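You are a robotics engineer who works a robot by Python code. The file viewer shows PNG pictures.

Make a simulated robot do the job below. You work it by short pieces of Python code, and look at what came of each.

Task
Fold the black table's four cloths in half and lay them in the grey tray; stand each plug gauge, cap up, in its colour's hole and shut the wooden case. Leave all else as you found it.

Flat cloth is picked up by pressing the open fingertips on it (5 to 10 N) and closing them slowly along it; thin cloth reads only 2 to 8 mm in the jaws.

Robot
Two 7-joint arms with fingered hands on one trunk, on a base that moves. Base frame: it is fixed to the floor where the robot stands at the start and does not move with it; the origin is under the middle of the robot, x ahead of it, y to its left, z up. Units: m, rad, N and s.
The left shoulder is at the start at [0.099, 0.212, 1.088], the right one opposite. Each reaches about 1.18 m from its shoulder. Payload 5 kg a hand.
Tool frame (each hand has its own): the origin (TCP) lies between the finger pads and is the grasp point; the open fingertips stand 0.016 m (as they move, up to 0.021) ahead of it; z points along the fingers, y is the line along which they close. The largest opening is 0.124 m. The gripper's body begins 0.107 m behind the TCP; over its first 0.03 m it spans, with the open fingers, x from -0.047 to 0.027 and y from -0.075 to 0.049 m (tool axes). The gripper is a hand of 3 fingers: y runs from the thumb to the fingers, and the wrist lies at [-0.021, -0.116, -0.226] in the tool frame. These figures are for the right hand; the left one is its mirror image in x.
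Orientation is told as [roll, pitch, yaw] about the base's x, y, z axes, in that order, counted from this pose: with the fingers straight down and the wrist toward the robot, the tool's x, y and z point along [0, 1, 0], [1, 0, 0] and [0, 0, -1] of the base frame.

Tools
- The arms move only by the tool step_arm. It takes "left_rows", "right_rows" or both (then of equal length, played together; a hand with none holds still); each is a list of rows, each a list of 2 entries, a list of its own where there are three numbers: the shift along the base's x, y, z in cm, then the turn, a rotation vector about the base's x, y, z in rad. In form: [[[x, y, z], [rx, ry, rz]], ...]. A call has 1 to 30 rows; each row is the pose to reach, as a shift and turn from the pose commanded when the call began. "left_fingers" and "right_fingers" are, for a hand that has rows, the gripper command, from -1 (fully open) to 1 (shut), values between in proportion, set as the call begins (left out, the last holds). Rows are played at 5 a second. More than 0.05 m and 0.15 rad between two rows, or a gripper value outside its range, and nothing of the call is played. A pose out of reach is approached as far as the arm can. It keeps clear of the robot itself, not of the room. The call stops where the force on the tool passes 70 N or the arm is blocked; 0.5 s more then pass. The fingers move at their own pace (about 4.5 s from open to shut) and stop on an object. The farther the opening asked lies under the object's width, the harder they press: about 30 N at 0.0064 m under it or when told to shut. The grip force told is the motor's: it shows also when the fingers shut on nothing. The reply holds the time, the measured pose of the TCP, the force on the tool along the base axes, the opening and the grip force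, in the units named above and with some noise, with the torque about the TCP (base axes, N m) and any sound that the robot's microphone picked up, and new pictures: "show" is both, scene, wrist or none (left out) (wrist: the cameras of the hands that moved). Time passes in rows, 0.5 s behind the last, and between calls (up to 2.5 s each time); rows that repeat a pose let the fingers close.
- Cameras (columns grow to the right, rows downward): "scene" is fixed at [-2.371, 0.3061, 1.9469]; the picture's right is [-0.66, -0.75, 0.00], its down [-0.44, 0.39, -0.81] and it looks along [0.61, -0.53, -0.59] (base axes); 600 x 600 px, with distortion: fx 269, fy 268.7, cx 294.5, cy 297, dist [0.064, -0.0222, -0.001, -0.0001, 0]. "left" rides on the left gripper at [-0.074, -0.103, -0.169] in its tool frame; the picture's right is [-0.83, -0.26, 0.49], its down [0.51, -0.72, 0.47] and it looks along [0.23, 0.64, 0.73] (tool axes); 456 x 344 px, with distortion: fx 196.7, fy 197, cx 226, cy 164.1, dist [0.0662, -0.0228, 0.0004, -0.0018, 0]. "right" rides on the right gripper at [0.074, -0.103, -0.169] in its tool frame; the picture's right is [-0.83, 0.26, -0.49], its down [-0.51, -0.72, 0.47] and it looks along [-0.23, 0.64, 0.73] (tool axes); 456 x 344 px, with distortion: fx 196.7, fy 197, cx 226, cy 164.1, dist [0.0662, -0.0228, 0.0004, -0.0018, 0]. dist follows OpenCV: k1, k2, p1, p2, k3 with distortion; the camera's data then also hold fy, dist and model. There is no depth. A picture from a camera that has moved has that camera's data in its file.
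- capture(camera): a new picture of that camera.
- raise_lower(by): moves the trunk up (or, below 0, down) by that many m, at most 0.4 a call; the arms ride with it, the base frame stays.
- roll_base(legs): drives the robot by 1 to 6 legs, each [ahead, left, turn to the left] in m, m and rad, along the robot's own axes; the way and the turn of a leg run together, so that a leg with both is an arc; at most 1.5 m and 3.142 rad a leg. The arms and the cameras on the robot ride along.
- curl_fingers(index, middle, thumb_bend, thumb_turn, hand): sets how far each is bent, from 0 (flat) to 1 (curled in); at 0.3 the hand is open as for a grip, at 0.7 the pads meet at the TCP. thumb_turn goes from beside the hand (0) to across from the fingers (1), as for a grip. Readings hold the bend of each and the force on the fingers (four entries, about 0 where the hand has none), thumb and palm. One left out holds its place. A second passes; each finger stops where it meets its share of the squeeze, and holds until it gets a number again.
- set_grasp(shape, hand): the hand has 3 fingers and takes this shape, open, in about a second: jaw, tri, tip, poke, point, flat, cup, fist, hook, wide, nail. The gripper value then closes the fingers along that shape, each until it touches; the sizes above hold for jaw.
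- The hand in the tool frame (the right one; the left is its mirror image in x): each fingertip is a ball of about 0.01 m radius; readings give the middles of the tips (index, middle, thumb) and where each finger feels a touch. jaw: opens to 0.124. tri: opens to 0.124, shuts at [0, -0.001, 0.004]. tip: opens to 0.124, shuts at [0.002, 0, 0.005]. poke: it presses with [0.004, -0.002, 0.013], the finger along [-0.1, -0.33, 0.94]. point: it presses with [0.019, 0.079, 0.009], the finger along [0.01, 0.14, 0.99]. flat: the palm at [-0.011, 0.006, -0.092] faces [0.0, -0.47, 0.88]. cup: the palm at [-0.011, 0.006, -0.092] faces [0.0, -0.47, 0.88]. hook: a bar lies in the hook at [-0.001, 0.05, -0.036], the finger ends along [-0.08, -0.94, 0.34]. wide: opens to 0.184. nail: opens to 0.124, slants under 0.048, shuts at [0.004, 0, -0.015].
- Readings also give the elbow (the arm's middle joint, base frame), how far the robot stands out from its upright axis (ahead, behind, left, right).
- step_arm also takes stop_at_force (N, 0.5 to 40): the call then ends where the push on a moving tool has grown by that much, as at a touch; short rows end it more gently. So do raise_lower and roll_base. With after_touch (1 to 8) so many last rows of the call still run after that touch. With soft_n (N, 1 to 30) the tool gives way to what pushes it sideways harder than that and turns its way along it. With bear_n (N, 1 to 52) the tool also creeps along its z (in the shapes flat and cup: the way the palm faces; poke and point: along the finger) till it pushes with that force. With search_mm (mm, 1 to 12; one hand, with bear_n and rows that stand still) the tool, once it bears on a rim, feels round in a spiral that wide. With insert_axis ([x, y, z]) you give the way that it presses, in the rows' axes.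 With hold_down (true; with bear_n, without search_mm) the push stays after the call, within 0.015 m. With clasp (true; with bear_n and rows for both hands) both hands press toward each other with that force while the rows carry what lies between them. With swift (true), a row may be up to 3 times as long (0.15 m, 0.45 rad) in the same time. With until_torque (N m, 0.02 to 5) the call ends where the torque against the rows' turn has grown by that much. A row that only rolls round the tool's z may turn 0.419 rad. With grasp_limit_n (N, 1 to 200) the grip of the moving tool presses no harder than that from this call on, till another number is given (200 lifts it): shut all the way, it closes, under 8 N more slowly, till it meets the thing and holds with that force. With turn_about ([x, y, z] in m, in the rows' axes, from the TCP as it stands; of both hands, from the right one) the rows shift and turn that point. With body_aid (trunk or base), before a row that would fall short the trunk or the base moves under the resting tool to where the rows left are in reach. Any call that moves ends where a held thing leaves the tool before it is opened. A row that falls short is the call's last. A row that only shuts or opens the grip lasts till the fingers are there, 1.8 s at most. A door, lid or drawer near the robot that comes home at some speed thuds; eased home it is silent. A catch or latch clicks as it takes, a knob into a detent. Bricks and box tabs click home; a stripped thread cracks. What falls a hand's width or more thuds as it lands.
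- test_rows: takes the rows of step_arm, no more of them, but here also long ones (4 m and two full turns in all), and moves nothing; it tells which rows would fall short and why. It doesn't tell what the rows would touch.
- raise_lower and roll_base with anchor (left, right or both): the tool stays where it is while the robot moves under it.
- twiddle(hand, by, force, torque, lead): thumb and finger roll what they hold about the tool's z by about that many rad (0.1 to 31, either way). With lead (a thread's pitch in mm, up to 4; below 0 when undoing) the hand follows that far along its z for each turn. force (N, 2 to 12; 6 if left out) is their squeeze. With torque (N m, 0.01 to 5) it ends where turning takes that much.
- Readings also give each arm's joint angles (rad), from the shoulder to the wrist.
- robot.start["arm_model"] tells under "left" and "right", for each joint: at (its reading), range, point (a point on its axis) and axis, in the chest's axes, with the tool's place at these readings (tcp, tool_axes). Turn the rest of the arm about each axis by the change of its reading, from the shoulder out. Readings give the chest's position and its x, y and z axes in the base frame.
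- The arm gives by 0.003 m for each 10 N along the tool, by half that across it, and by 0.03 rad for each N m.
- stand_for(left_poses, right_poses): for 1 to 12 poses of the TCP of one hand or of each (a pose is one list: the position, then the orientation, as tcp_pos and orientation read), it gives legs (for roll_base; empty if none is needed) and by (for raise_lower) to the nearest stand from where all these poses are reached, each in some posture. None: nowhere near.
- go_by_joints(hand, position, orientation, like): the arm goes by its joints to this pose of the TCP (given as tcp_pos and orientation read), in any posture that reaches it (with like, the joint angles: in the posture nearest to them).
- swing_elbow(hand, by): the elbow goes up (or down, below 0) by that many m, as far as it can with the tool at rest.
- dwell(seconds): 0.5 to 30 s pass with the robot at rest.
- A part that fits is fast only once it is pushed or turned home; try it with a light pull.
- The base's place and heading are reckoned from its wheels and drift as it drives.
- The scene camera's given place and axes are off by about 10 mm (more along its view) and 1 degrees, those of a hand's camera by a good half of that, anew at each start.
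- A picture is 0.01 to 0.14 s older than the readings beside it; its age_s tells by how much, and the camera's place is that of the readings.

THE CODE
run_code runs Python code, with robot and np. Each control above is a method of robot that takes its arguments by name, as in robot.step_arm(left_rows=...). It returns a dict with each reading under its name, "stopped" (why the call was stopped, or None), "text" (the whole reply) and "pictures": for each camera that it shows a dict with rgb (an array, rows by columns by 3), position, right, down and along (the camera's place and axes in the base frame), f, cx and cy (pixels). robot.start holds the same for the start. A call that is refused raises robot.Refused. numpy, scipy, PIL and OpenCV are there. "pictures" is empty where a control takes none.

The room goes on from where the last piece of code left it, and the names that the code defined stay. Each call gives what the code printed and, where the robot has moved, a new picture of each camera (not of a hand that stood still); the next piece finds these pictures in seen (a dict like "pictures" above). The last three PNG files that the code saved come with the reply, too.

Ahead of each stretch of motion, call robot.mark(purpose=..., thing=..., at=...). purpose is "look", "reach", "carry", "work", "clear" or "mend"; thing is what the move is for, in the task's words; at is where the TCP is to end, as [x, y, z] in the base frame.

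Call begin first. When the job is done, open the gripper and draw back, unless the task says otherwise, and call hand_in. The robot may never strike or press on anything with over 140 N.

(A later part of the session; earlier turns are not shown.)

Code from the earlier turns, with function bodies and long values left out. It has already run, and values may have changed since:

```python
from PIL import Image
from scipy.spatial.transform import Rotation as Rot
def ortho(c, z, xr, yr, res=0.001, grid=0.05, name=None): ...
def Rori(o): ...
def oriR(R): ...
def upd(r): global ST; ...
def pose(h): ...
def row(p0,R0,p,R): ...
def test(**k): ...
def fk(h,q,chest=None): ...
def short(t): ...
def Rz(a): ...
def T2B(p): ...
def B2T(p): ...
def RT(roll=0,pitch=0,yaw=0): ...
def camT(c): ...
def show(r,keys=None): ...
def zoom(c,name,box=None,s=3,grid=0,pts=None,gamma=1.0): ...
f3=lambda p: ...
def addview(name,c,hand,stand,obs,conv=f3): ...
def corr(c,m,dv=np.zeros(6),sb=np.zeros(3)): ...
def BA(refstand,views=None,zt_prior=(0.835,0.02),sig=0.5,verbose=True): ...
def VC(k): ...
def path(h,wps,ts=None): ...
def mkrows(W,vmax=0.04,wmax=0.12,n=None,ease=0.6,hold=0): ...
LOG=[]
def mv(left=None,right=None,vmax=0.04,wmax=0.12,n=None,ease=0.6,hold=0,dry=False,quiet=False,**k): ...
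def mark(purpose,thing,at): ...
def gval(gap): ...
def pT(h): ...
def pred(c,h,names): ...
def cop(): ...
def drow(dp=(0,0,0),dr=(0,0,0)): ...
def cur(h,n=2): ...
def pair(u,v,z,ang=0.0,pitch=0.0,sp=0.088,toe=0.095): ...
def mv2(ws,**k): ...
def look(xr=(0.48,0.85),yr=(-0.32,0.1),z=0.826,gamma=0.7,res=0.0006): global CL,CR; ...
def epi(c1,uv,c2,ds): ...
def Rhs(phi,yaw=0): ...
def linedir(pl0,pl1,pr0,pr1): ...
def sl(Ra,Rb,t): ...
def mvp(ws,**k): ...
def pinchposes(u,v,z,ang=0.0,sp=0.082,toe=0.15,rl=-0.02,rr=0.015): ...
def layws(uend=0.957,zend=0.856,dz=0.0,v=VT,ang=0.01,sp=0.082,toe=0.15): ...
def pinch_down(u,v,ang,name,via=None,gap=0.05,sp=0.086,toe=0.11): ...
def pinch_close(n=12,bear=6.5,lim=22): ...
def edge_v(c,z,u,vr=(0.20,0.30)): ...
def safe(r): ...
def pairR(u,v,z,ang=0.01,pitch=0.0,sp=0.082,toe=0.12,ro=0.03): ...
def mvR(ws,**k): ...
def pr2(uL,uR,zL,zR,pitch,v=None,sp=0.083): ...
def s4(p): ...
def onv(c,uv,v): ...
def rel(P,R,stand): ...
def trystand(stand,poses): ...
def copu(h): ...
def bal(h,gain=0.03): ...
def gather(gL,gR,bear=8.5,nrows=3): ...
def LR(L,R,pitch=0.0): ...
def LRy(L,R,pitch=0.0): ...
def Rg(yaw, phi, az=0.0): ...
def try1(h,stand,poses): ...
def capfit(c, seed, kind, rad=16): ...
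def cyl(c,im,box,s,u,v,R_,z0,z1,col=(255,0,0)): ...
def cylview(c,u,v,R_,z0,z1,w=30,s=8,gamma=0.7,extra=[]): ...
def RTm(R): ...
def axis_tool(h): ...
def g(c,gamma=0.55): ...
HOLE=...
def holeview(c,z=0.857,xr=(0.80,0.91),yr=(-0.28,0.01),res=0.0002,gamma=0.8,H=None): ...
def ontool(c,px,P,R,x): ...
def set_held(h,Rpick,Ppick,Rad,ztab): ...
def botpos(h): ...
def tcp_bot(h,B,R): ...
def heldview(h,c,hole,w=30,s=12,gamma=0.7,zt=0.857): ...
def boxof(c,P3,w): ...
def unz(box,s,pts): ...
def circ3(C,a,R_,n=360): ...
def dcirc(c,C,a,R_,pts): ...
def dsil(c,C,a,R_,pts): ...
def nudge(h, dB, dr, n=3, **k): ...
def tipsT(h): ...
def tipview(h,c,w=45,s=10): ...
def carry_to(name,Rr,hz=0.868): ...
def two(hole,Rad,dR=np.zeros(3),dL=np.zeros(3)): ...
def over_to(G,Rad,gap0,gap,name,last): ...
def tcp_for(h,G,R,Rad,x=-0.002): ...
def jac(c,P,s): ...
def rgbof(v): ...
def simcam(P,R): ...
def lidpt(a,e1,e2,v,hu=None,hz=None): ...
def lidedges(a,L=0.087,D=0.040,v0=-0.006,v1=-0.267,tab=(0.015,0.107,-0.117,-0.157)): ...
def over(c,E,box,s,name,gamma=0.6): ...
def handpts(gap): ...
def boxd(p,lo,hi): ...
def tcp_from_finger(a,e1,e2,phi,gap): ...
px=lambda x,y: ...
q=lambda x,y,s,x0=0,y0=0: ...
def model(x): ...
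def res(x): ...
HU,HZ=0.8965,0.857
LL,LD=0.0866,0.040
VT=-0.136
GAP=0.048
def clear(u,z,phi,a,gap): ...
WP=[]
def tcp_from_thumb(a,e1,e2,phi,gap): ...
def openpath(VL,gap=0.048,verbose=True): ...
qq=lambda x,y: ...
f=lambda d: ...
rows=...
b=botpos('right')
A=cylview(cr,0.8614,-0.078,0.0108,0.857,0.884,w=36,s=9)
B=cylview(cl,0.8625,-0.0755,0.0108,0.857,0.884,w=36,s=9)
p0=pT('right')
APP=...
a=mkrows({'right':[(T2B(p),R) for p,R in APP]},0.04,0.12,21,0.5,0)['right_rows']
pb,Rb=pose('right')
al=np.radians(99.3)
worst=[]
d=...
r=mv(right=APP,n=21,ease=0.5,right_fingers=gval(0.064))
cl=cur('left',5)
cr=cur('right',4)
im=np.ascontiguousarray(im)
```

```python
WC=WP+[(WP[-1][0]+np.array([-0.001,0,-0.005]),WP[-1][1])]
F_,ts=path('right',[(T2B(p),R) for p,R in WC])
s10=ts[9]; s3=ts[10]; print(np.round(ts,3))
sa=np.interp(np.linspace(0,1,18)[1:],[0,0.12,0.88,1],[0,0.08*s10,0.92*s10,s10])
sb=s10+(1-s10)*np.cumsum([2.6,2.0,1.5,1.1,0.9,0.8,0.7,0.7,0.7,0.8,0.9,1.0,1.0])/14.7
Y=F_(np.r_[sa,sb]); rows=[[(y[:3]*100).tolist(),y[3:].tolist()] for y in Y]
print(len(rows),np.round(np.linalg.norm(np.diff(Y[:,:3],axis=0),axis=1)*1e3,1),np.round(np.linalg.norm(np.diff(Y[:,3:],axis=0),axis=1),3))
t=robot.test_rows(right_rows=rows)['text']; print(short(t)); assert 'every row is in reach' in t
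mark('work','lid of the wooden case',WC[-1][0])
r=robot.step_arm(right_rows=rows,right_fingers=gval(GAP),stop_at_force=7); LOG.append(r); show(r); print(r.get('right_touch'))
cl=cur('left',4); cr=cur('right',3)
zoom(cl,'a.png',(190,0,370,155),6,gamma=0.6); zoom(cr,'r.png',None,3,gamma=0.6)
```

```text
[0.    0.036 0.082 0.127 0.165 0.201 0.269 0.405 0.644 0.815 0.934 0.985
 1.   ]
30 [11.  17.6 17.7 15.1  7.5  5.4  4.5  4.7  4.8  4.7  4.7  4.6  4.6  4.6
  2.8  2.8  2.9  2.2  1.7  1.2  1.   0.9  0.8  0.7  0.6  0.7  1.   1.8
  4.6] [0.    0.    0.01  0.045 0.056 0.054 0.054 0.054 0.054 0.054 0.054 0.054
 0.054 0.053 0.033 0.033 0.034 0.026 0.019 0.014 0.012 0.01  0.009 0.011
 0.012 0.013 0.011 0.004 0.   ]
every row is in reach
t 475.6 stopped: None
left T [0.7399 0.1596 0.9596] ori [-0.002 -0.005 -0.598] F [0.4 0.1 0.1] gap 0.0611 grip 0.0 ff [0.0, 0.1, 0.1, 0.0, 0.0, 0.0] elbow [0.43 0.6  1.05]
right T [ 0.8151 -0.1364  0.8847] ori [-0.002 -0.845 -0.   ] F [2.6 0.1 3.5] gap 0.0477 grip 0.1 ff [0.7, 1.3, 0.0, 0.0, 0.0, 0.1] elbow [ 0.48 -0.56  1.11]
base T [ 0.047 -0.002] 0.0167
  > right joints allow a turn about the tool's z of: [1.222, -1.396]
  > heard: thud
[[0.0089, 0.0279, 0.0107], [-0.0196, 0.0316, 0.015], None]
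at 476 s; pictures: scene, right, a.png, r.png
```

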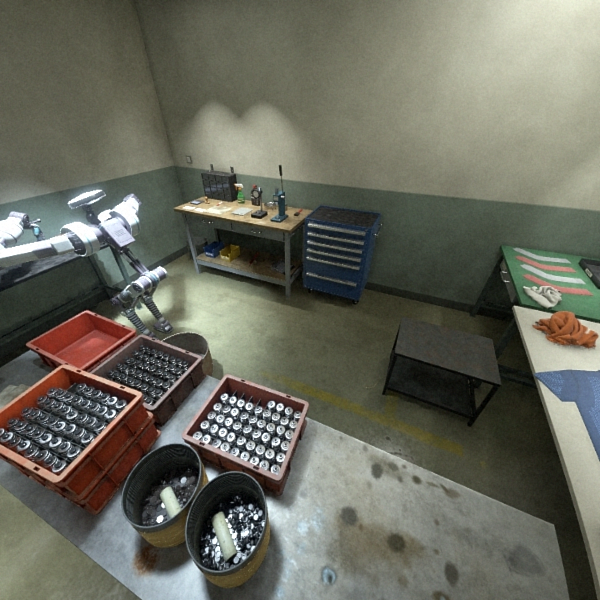

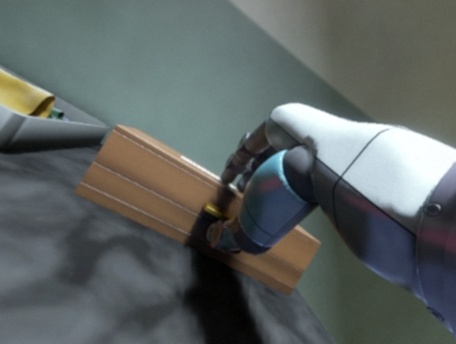

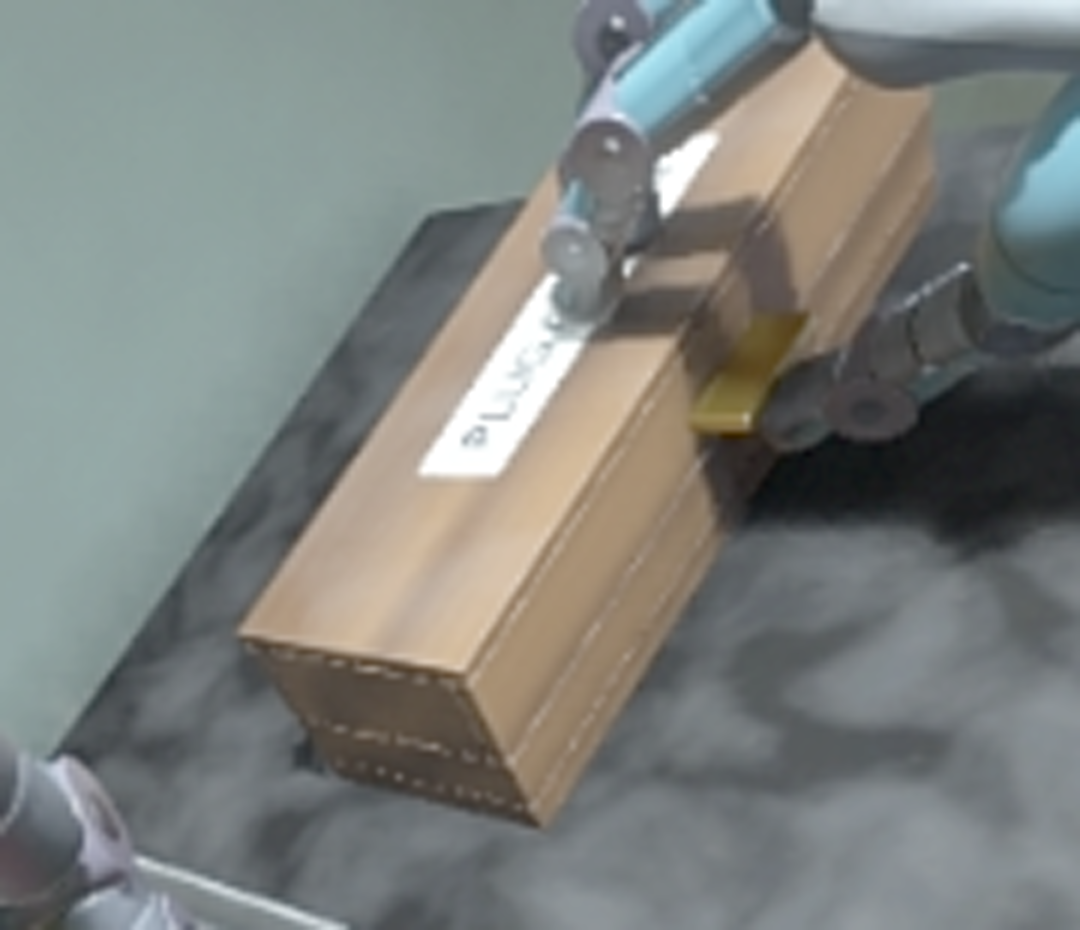

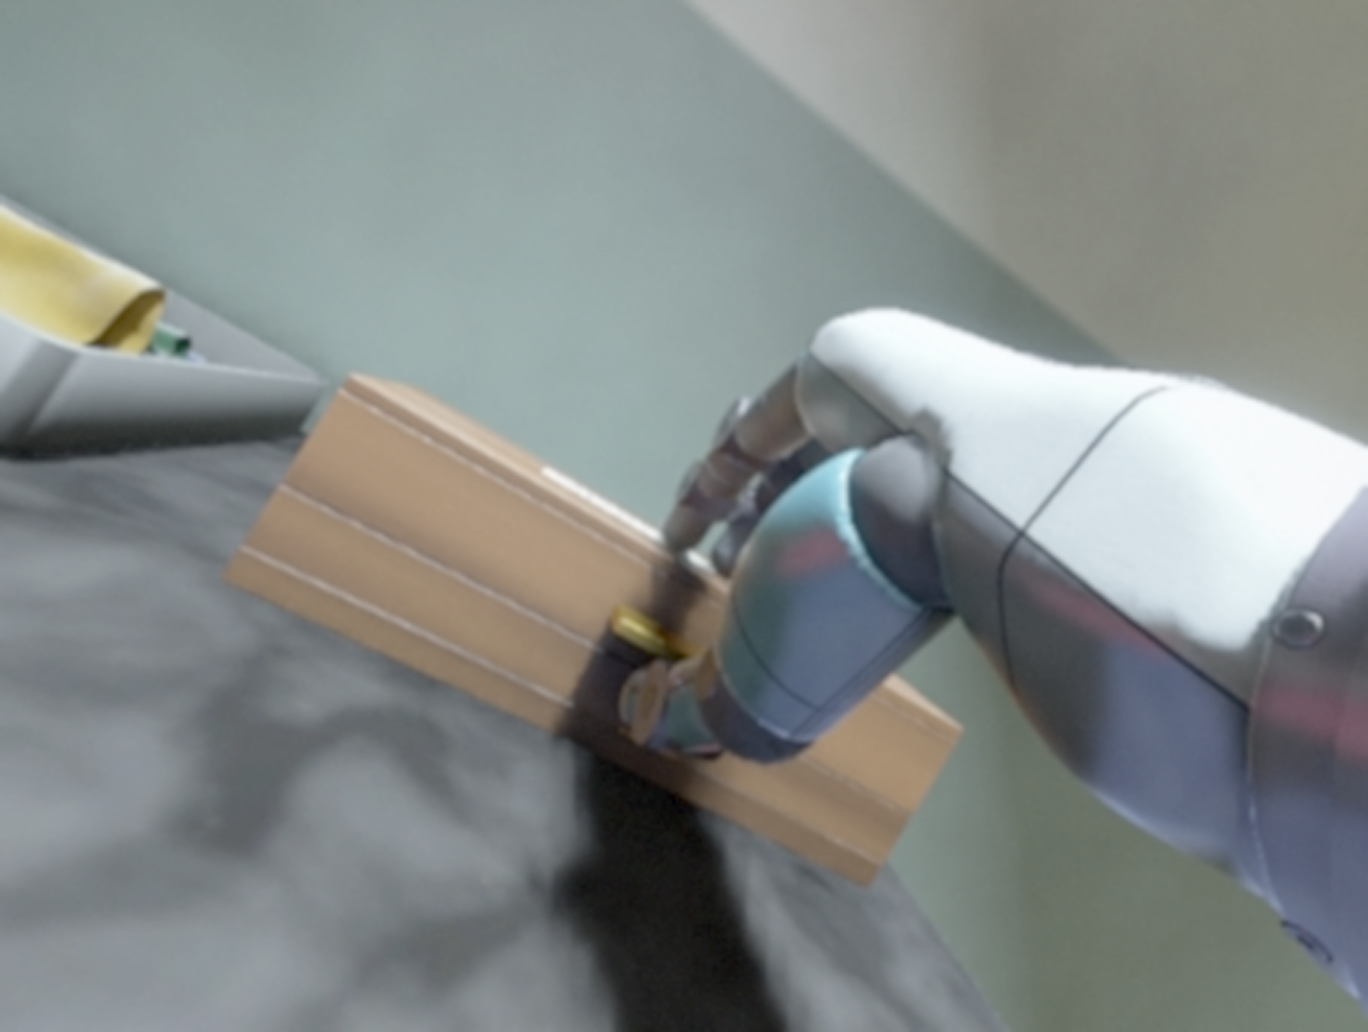

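```python
R0=pose('right')[1]; pl=pT('left'); Rl=pose('left')[1]
wr=[(np.array([0.797,-0.137,0.892]),R0),(np.array([0.755,-0.150,0.930]),RT(0,-0.75,0)),(np.array([0.68,-0.18,1.00]),RT(0,-0.5,0))]
wl=[(pl+[-0.004,0.008,0.007],RT(0,0,-0.56)),(pl+[-0.018,0.04,0.028],RT(0,0,-0.42)),(np.array([0.69,0.27,1.02]),RT(0,0,-0.15))]
mark('clear','lid of the wooden case',wr[-1][0])
r=mv(right=wr,left=wl,n=14,right_fingers=-1,left_fingers=-1)
cl=cur('left',5); cr=cur('right',4)
zoom(cl,'l.png',None,3,gamma=0.7); zoom(cr,'r.png',None,3,gamma=0.7)
Image.fromarray(ortho(g(cl,0.7),0.84,(0.74,1.06),(-0.02,0.38),res=0.0004,grid=0.05)).save('o.png')
```

```text
Traceback (most recent call last):
  File "code207", line 6, in <module>
    r=mv(right=wr,left=wl,n=14,right_fingers=-1,left_fingers=-1)
  File "code11", line 28, in mv
    if 'every row is in reach' not in t: raise Exception(t)
                                         ^^^^^^^^^^^^^^^^^^
Exception: right hand would fall short: row 8, 9, 10, 11, 12, 13, 14 (row 8: joint 4 at its end (1 is at the shoulder); short by 0.006 m and 0.017 rad; the last pose is in reach with the trunk moved by 0.15 m; with body_aid the robot looks for a place from which the rows are in reach)
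left fingertips at the last pose, as now bent (base frame): [[0.553, 0.54, 1.014], [0.547, 0.564, 1.014], [0.471, 0.525, 1.016]]
right fingertips at the last pose, as now bent (base frame): [[0.719, 0.146, 1.01], [0.73, 0.124, 1.011], [0.667, 0.112, 0.978]]
at 476 s; pictures: scene
```

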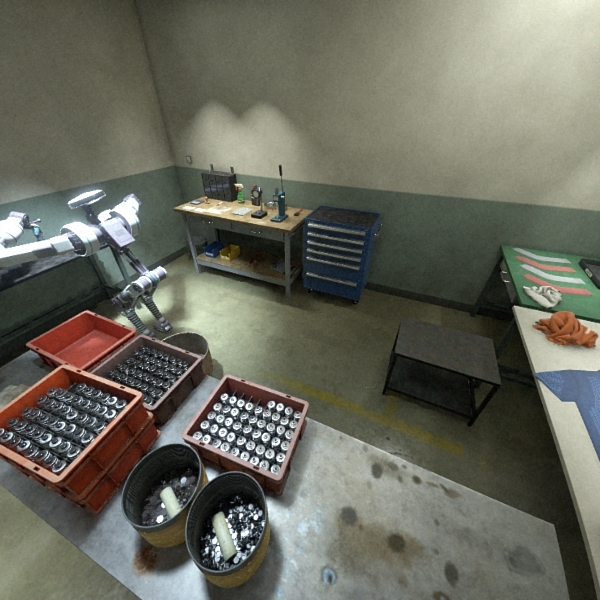

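```python
wr=[(np.array([0.798,-0.137,0.892]),R0),(np.array([0.780,-0.148,0.930]),RT(0,-0.68,0)),(np.array([0.745,-0.19,1.03]),RT(0,-0.2,0))]
mv(right=wr,left=wl,n=14,dry=True)
mark('clear','lid of the wooden case',wr[-1][0])
r=mv(right=wr,left=wl,n=14,right_fingers=-1,left_fingers=-1)
cl=cur('left',5); cr=cur('right',4)
zoom(cl,'l.png',None,3,gamma=0.7); zoom(cr,'r.png',None,3,gamma=0.7)
Image.fromarray(ortho(g(cl,0.7),0.84,(0.74,1.06),(-0.02,0.38),res=0.0004,grid=0.05)).save('o.png')
```

```text
14 rows every row is in reach
t 478.9 stopped: None
left T [0.6896 0.27   1.0195] ori [ 0.005 -0.002 -0.155] F [0.1 0.  0.4] gap 0.121 grip 0.1 ff [0.0, 0.0, 0.1, 0.0, 0.0, 0.1] elbow [0.34 0.65 1.08]
right T [ 0.7453 -0.1906  1.0292] ori [-0.    -0.199  0.002] F [0.5 0.5 0.1] gap 0.1214 grip 0.1 ff [0.1, 0.1, 0.1, 0.1, 0.0, 0.0] elbow [ 0.4  -0.61  1.19]
base T [ 0.047 -0.002] 0.0167
  > left joints allow a turn about the tool's z of: [3.665, -2.269]
  > right joints allow a turn about the tool's z of: [1.745, -4.014]
at 479 s; pictures: scene, right, left, l.png, r.png, o.png
```

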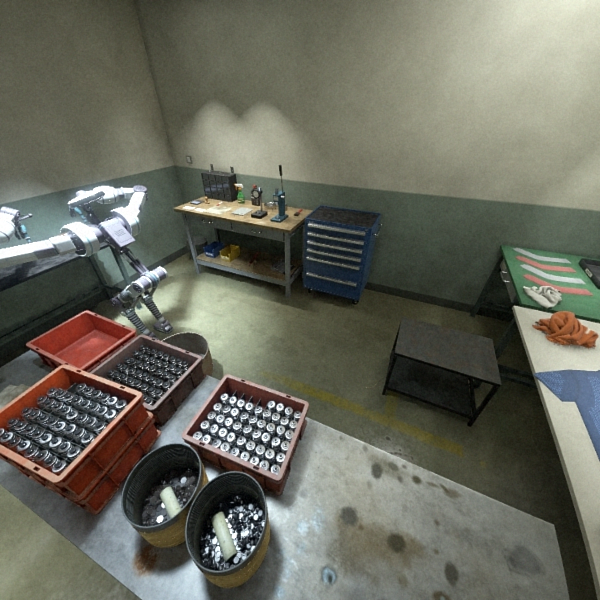

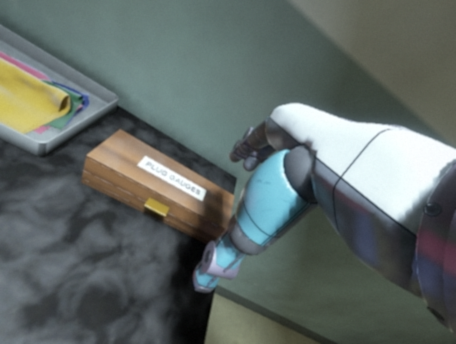

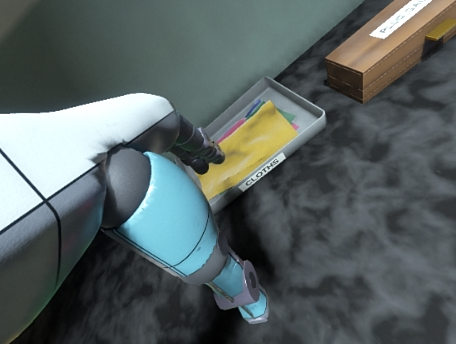

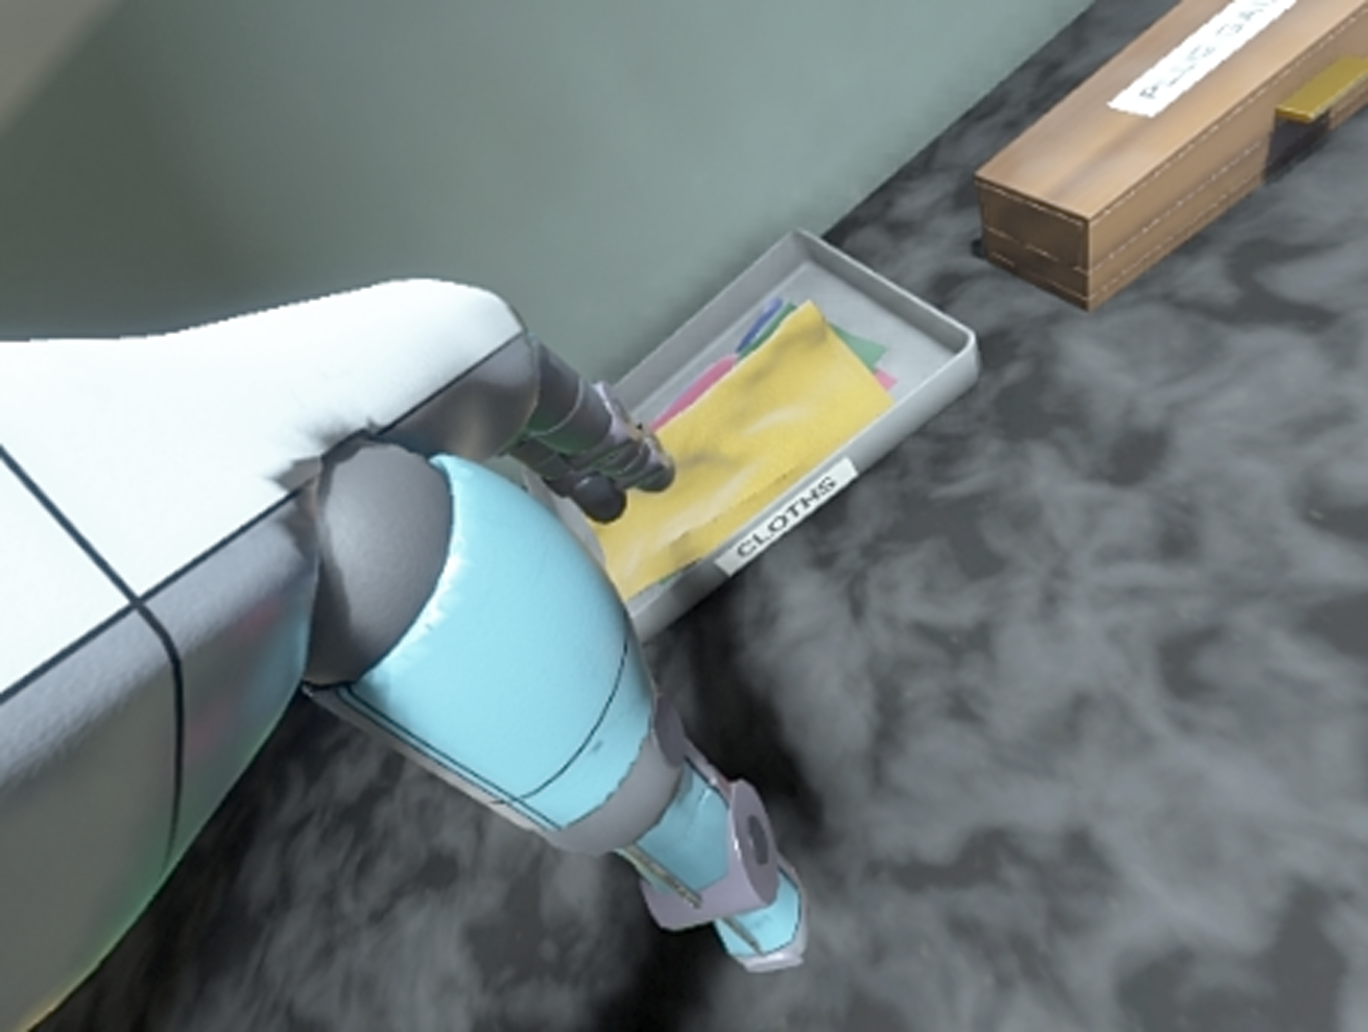

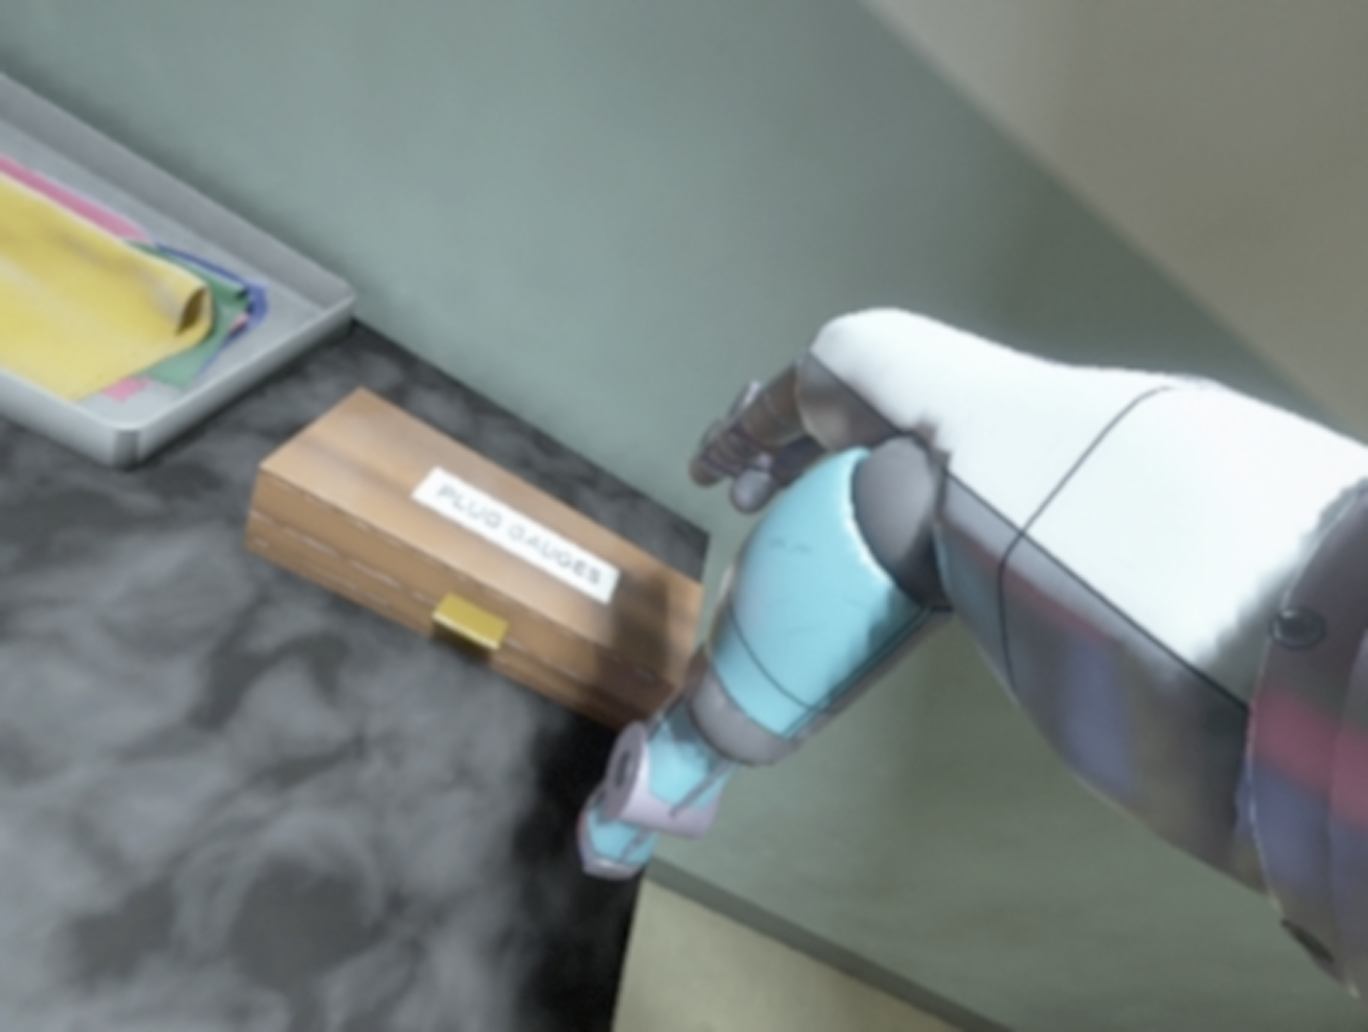

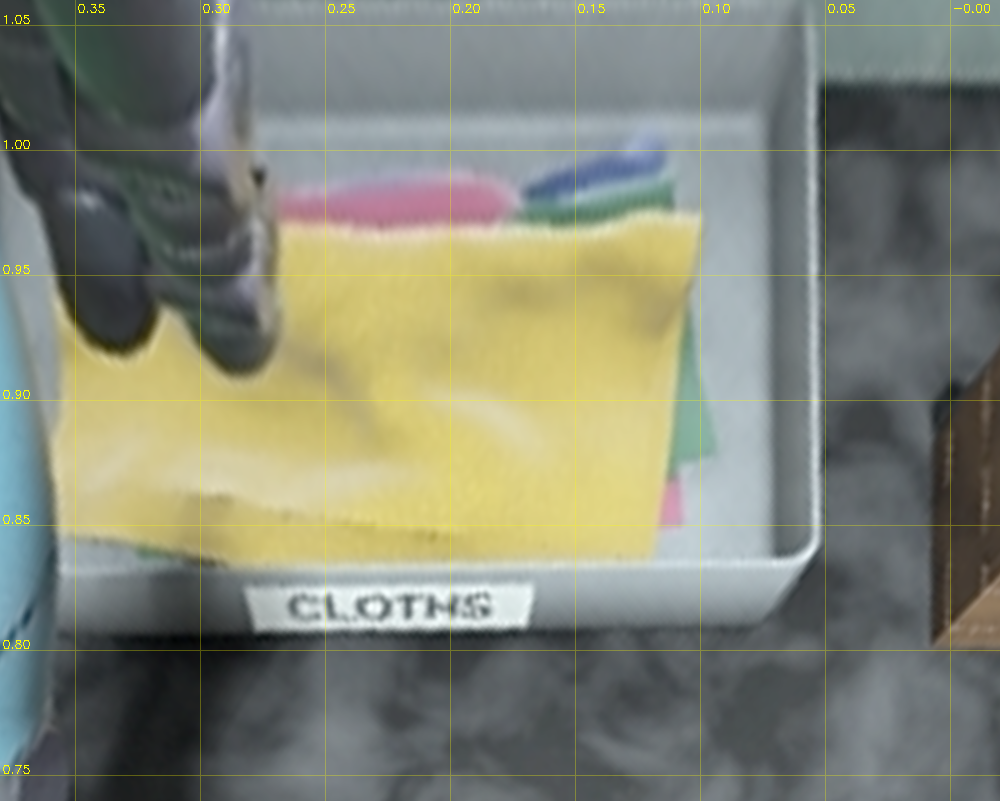

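Request:
hand_in()

```text
Handed in.
```

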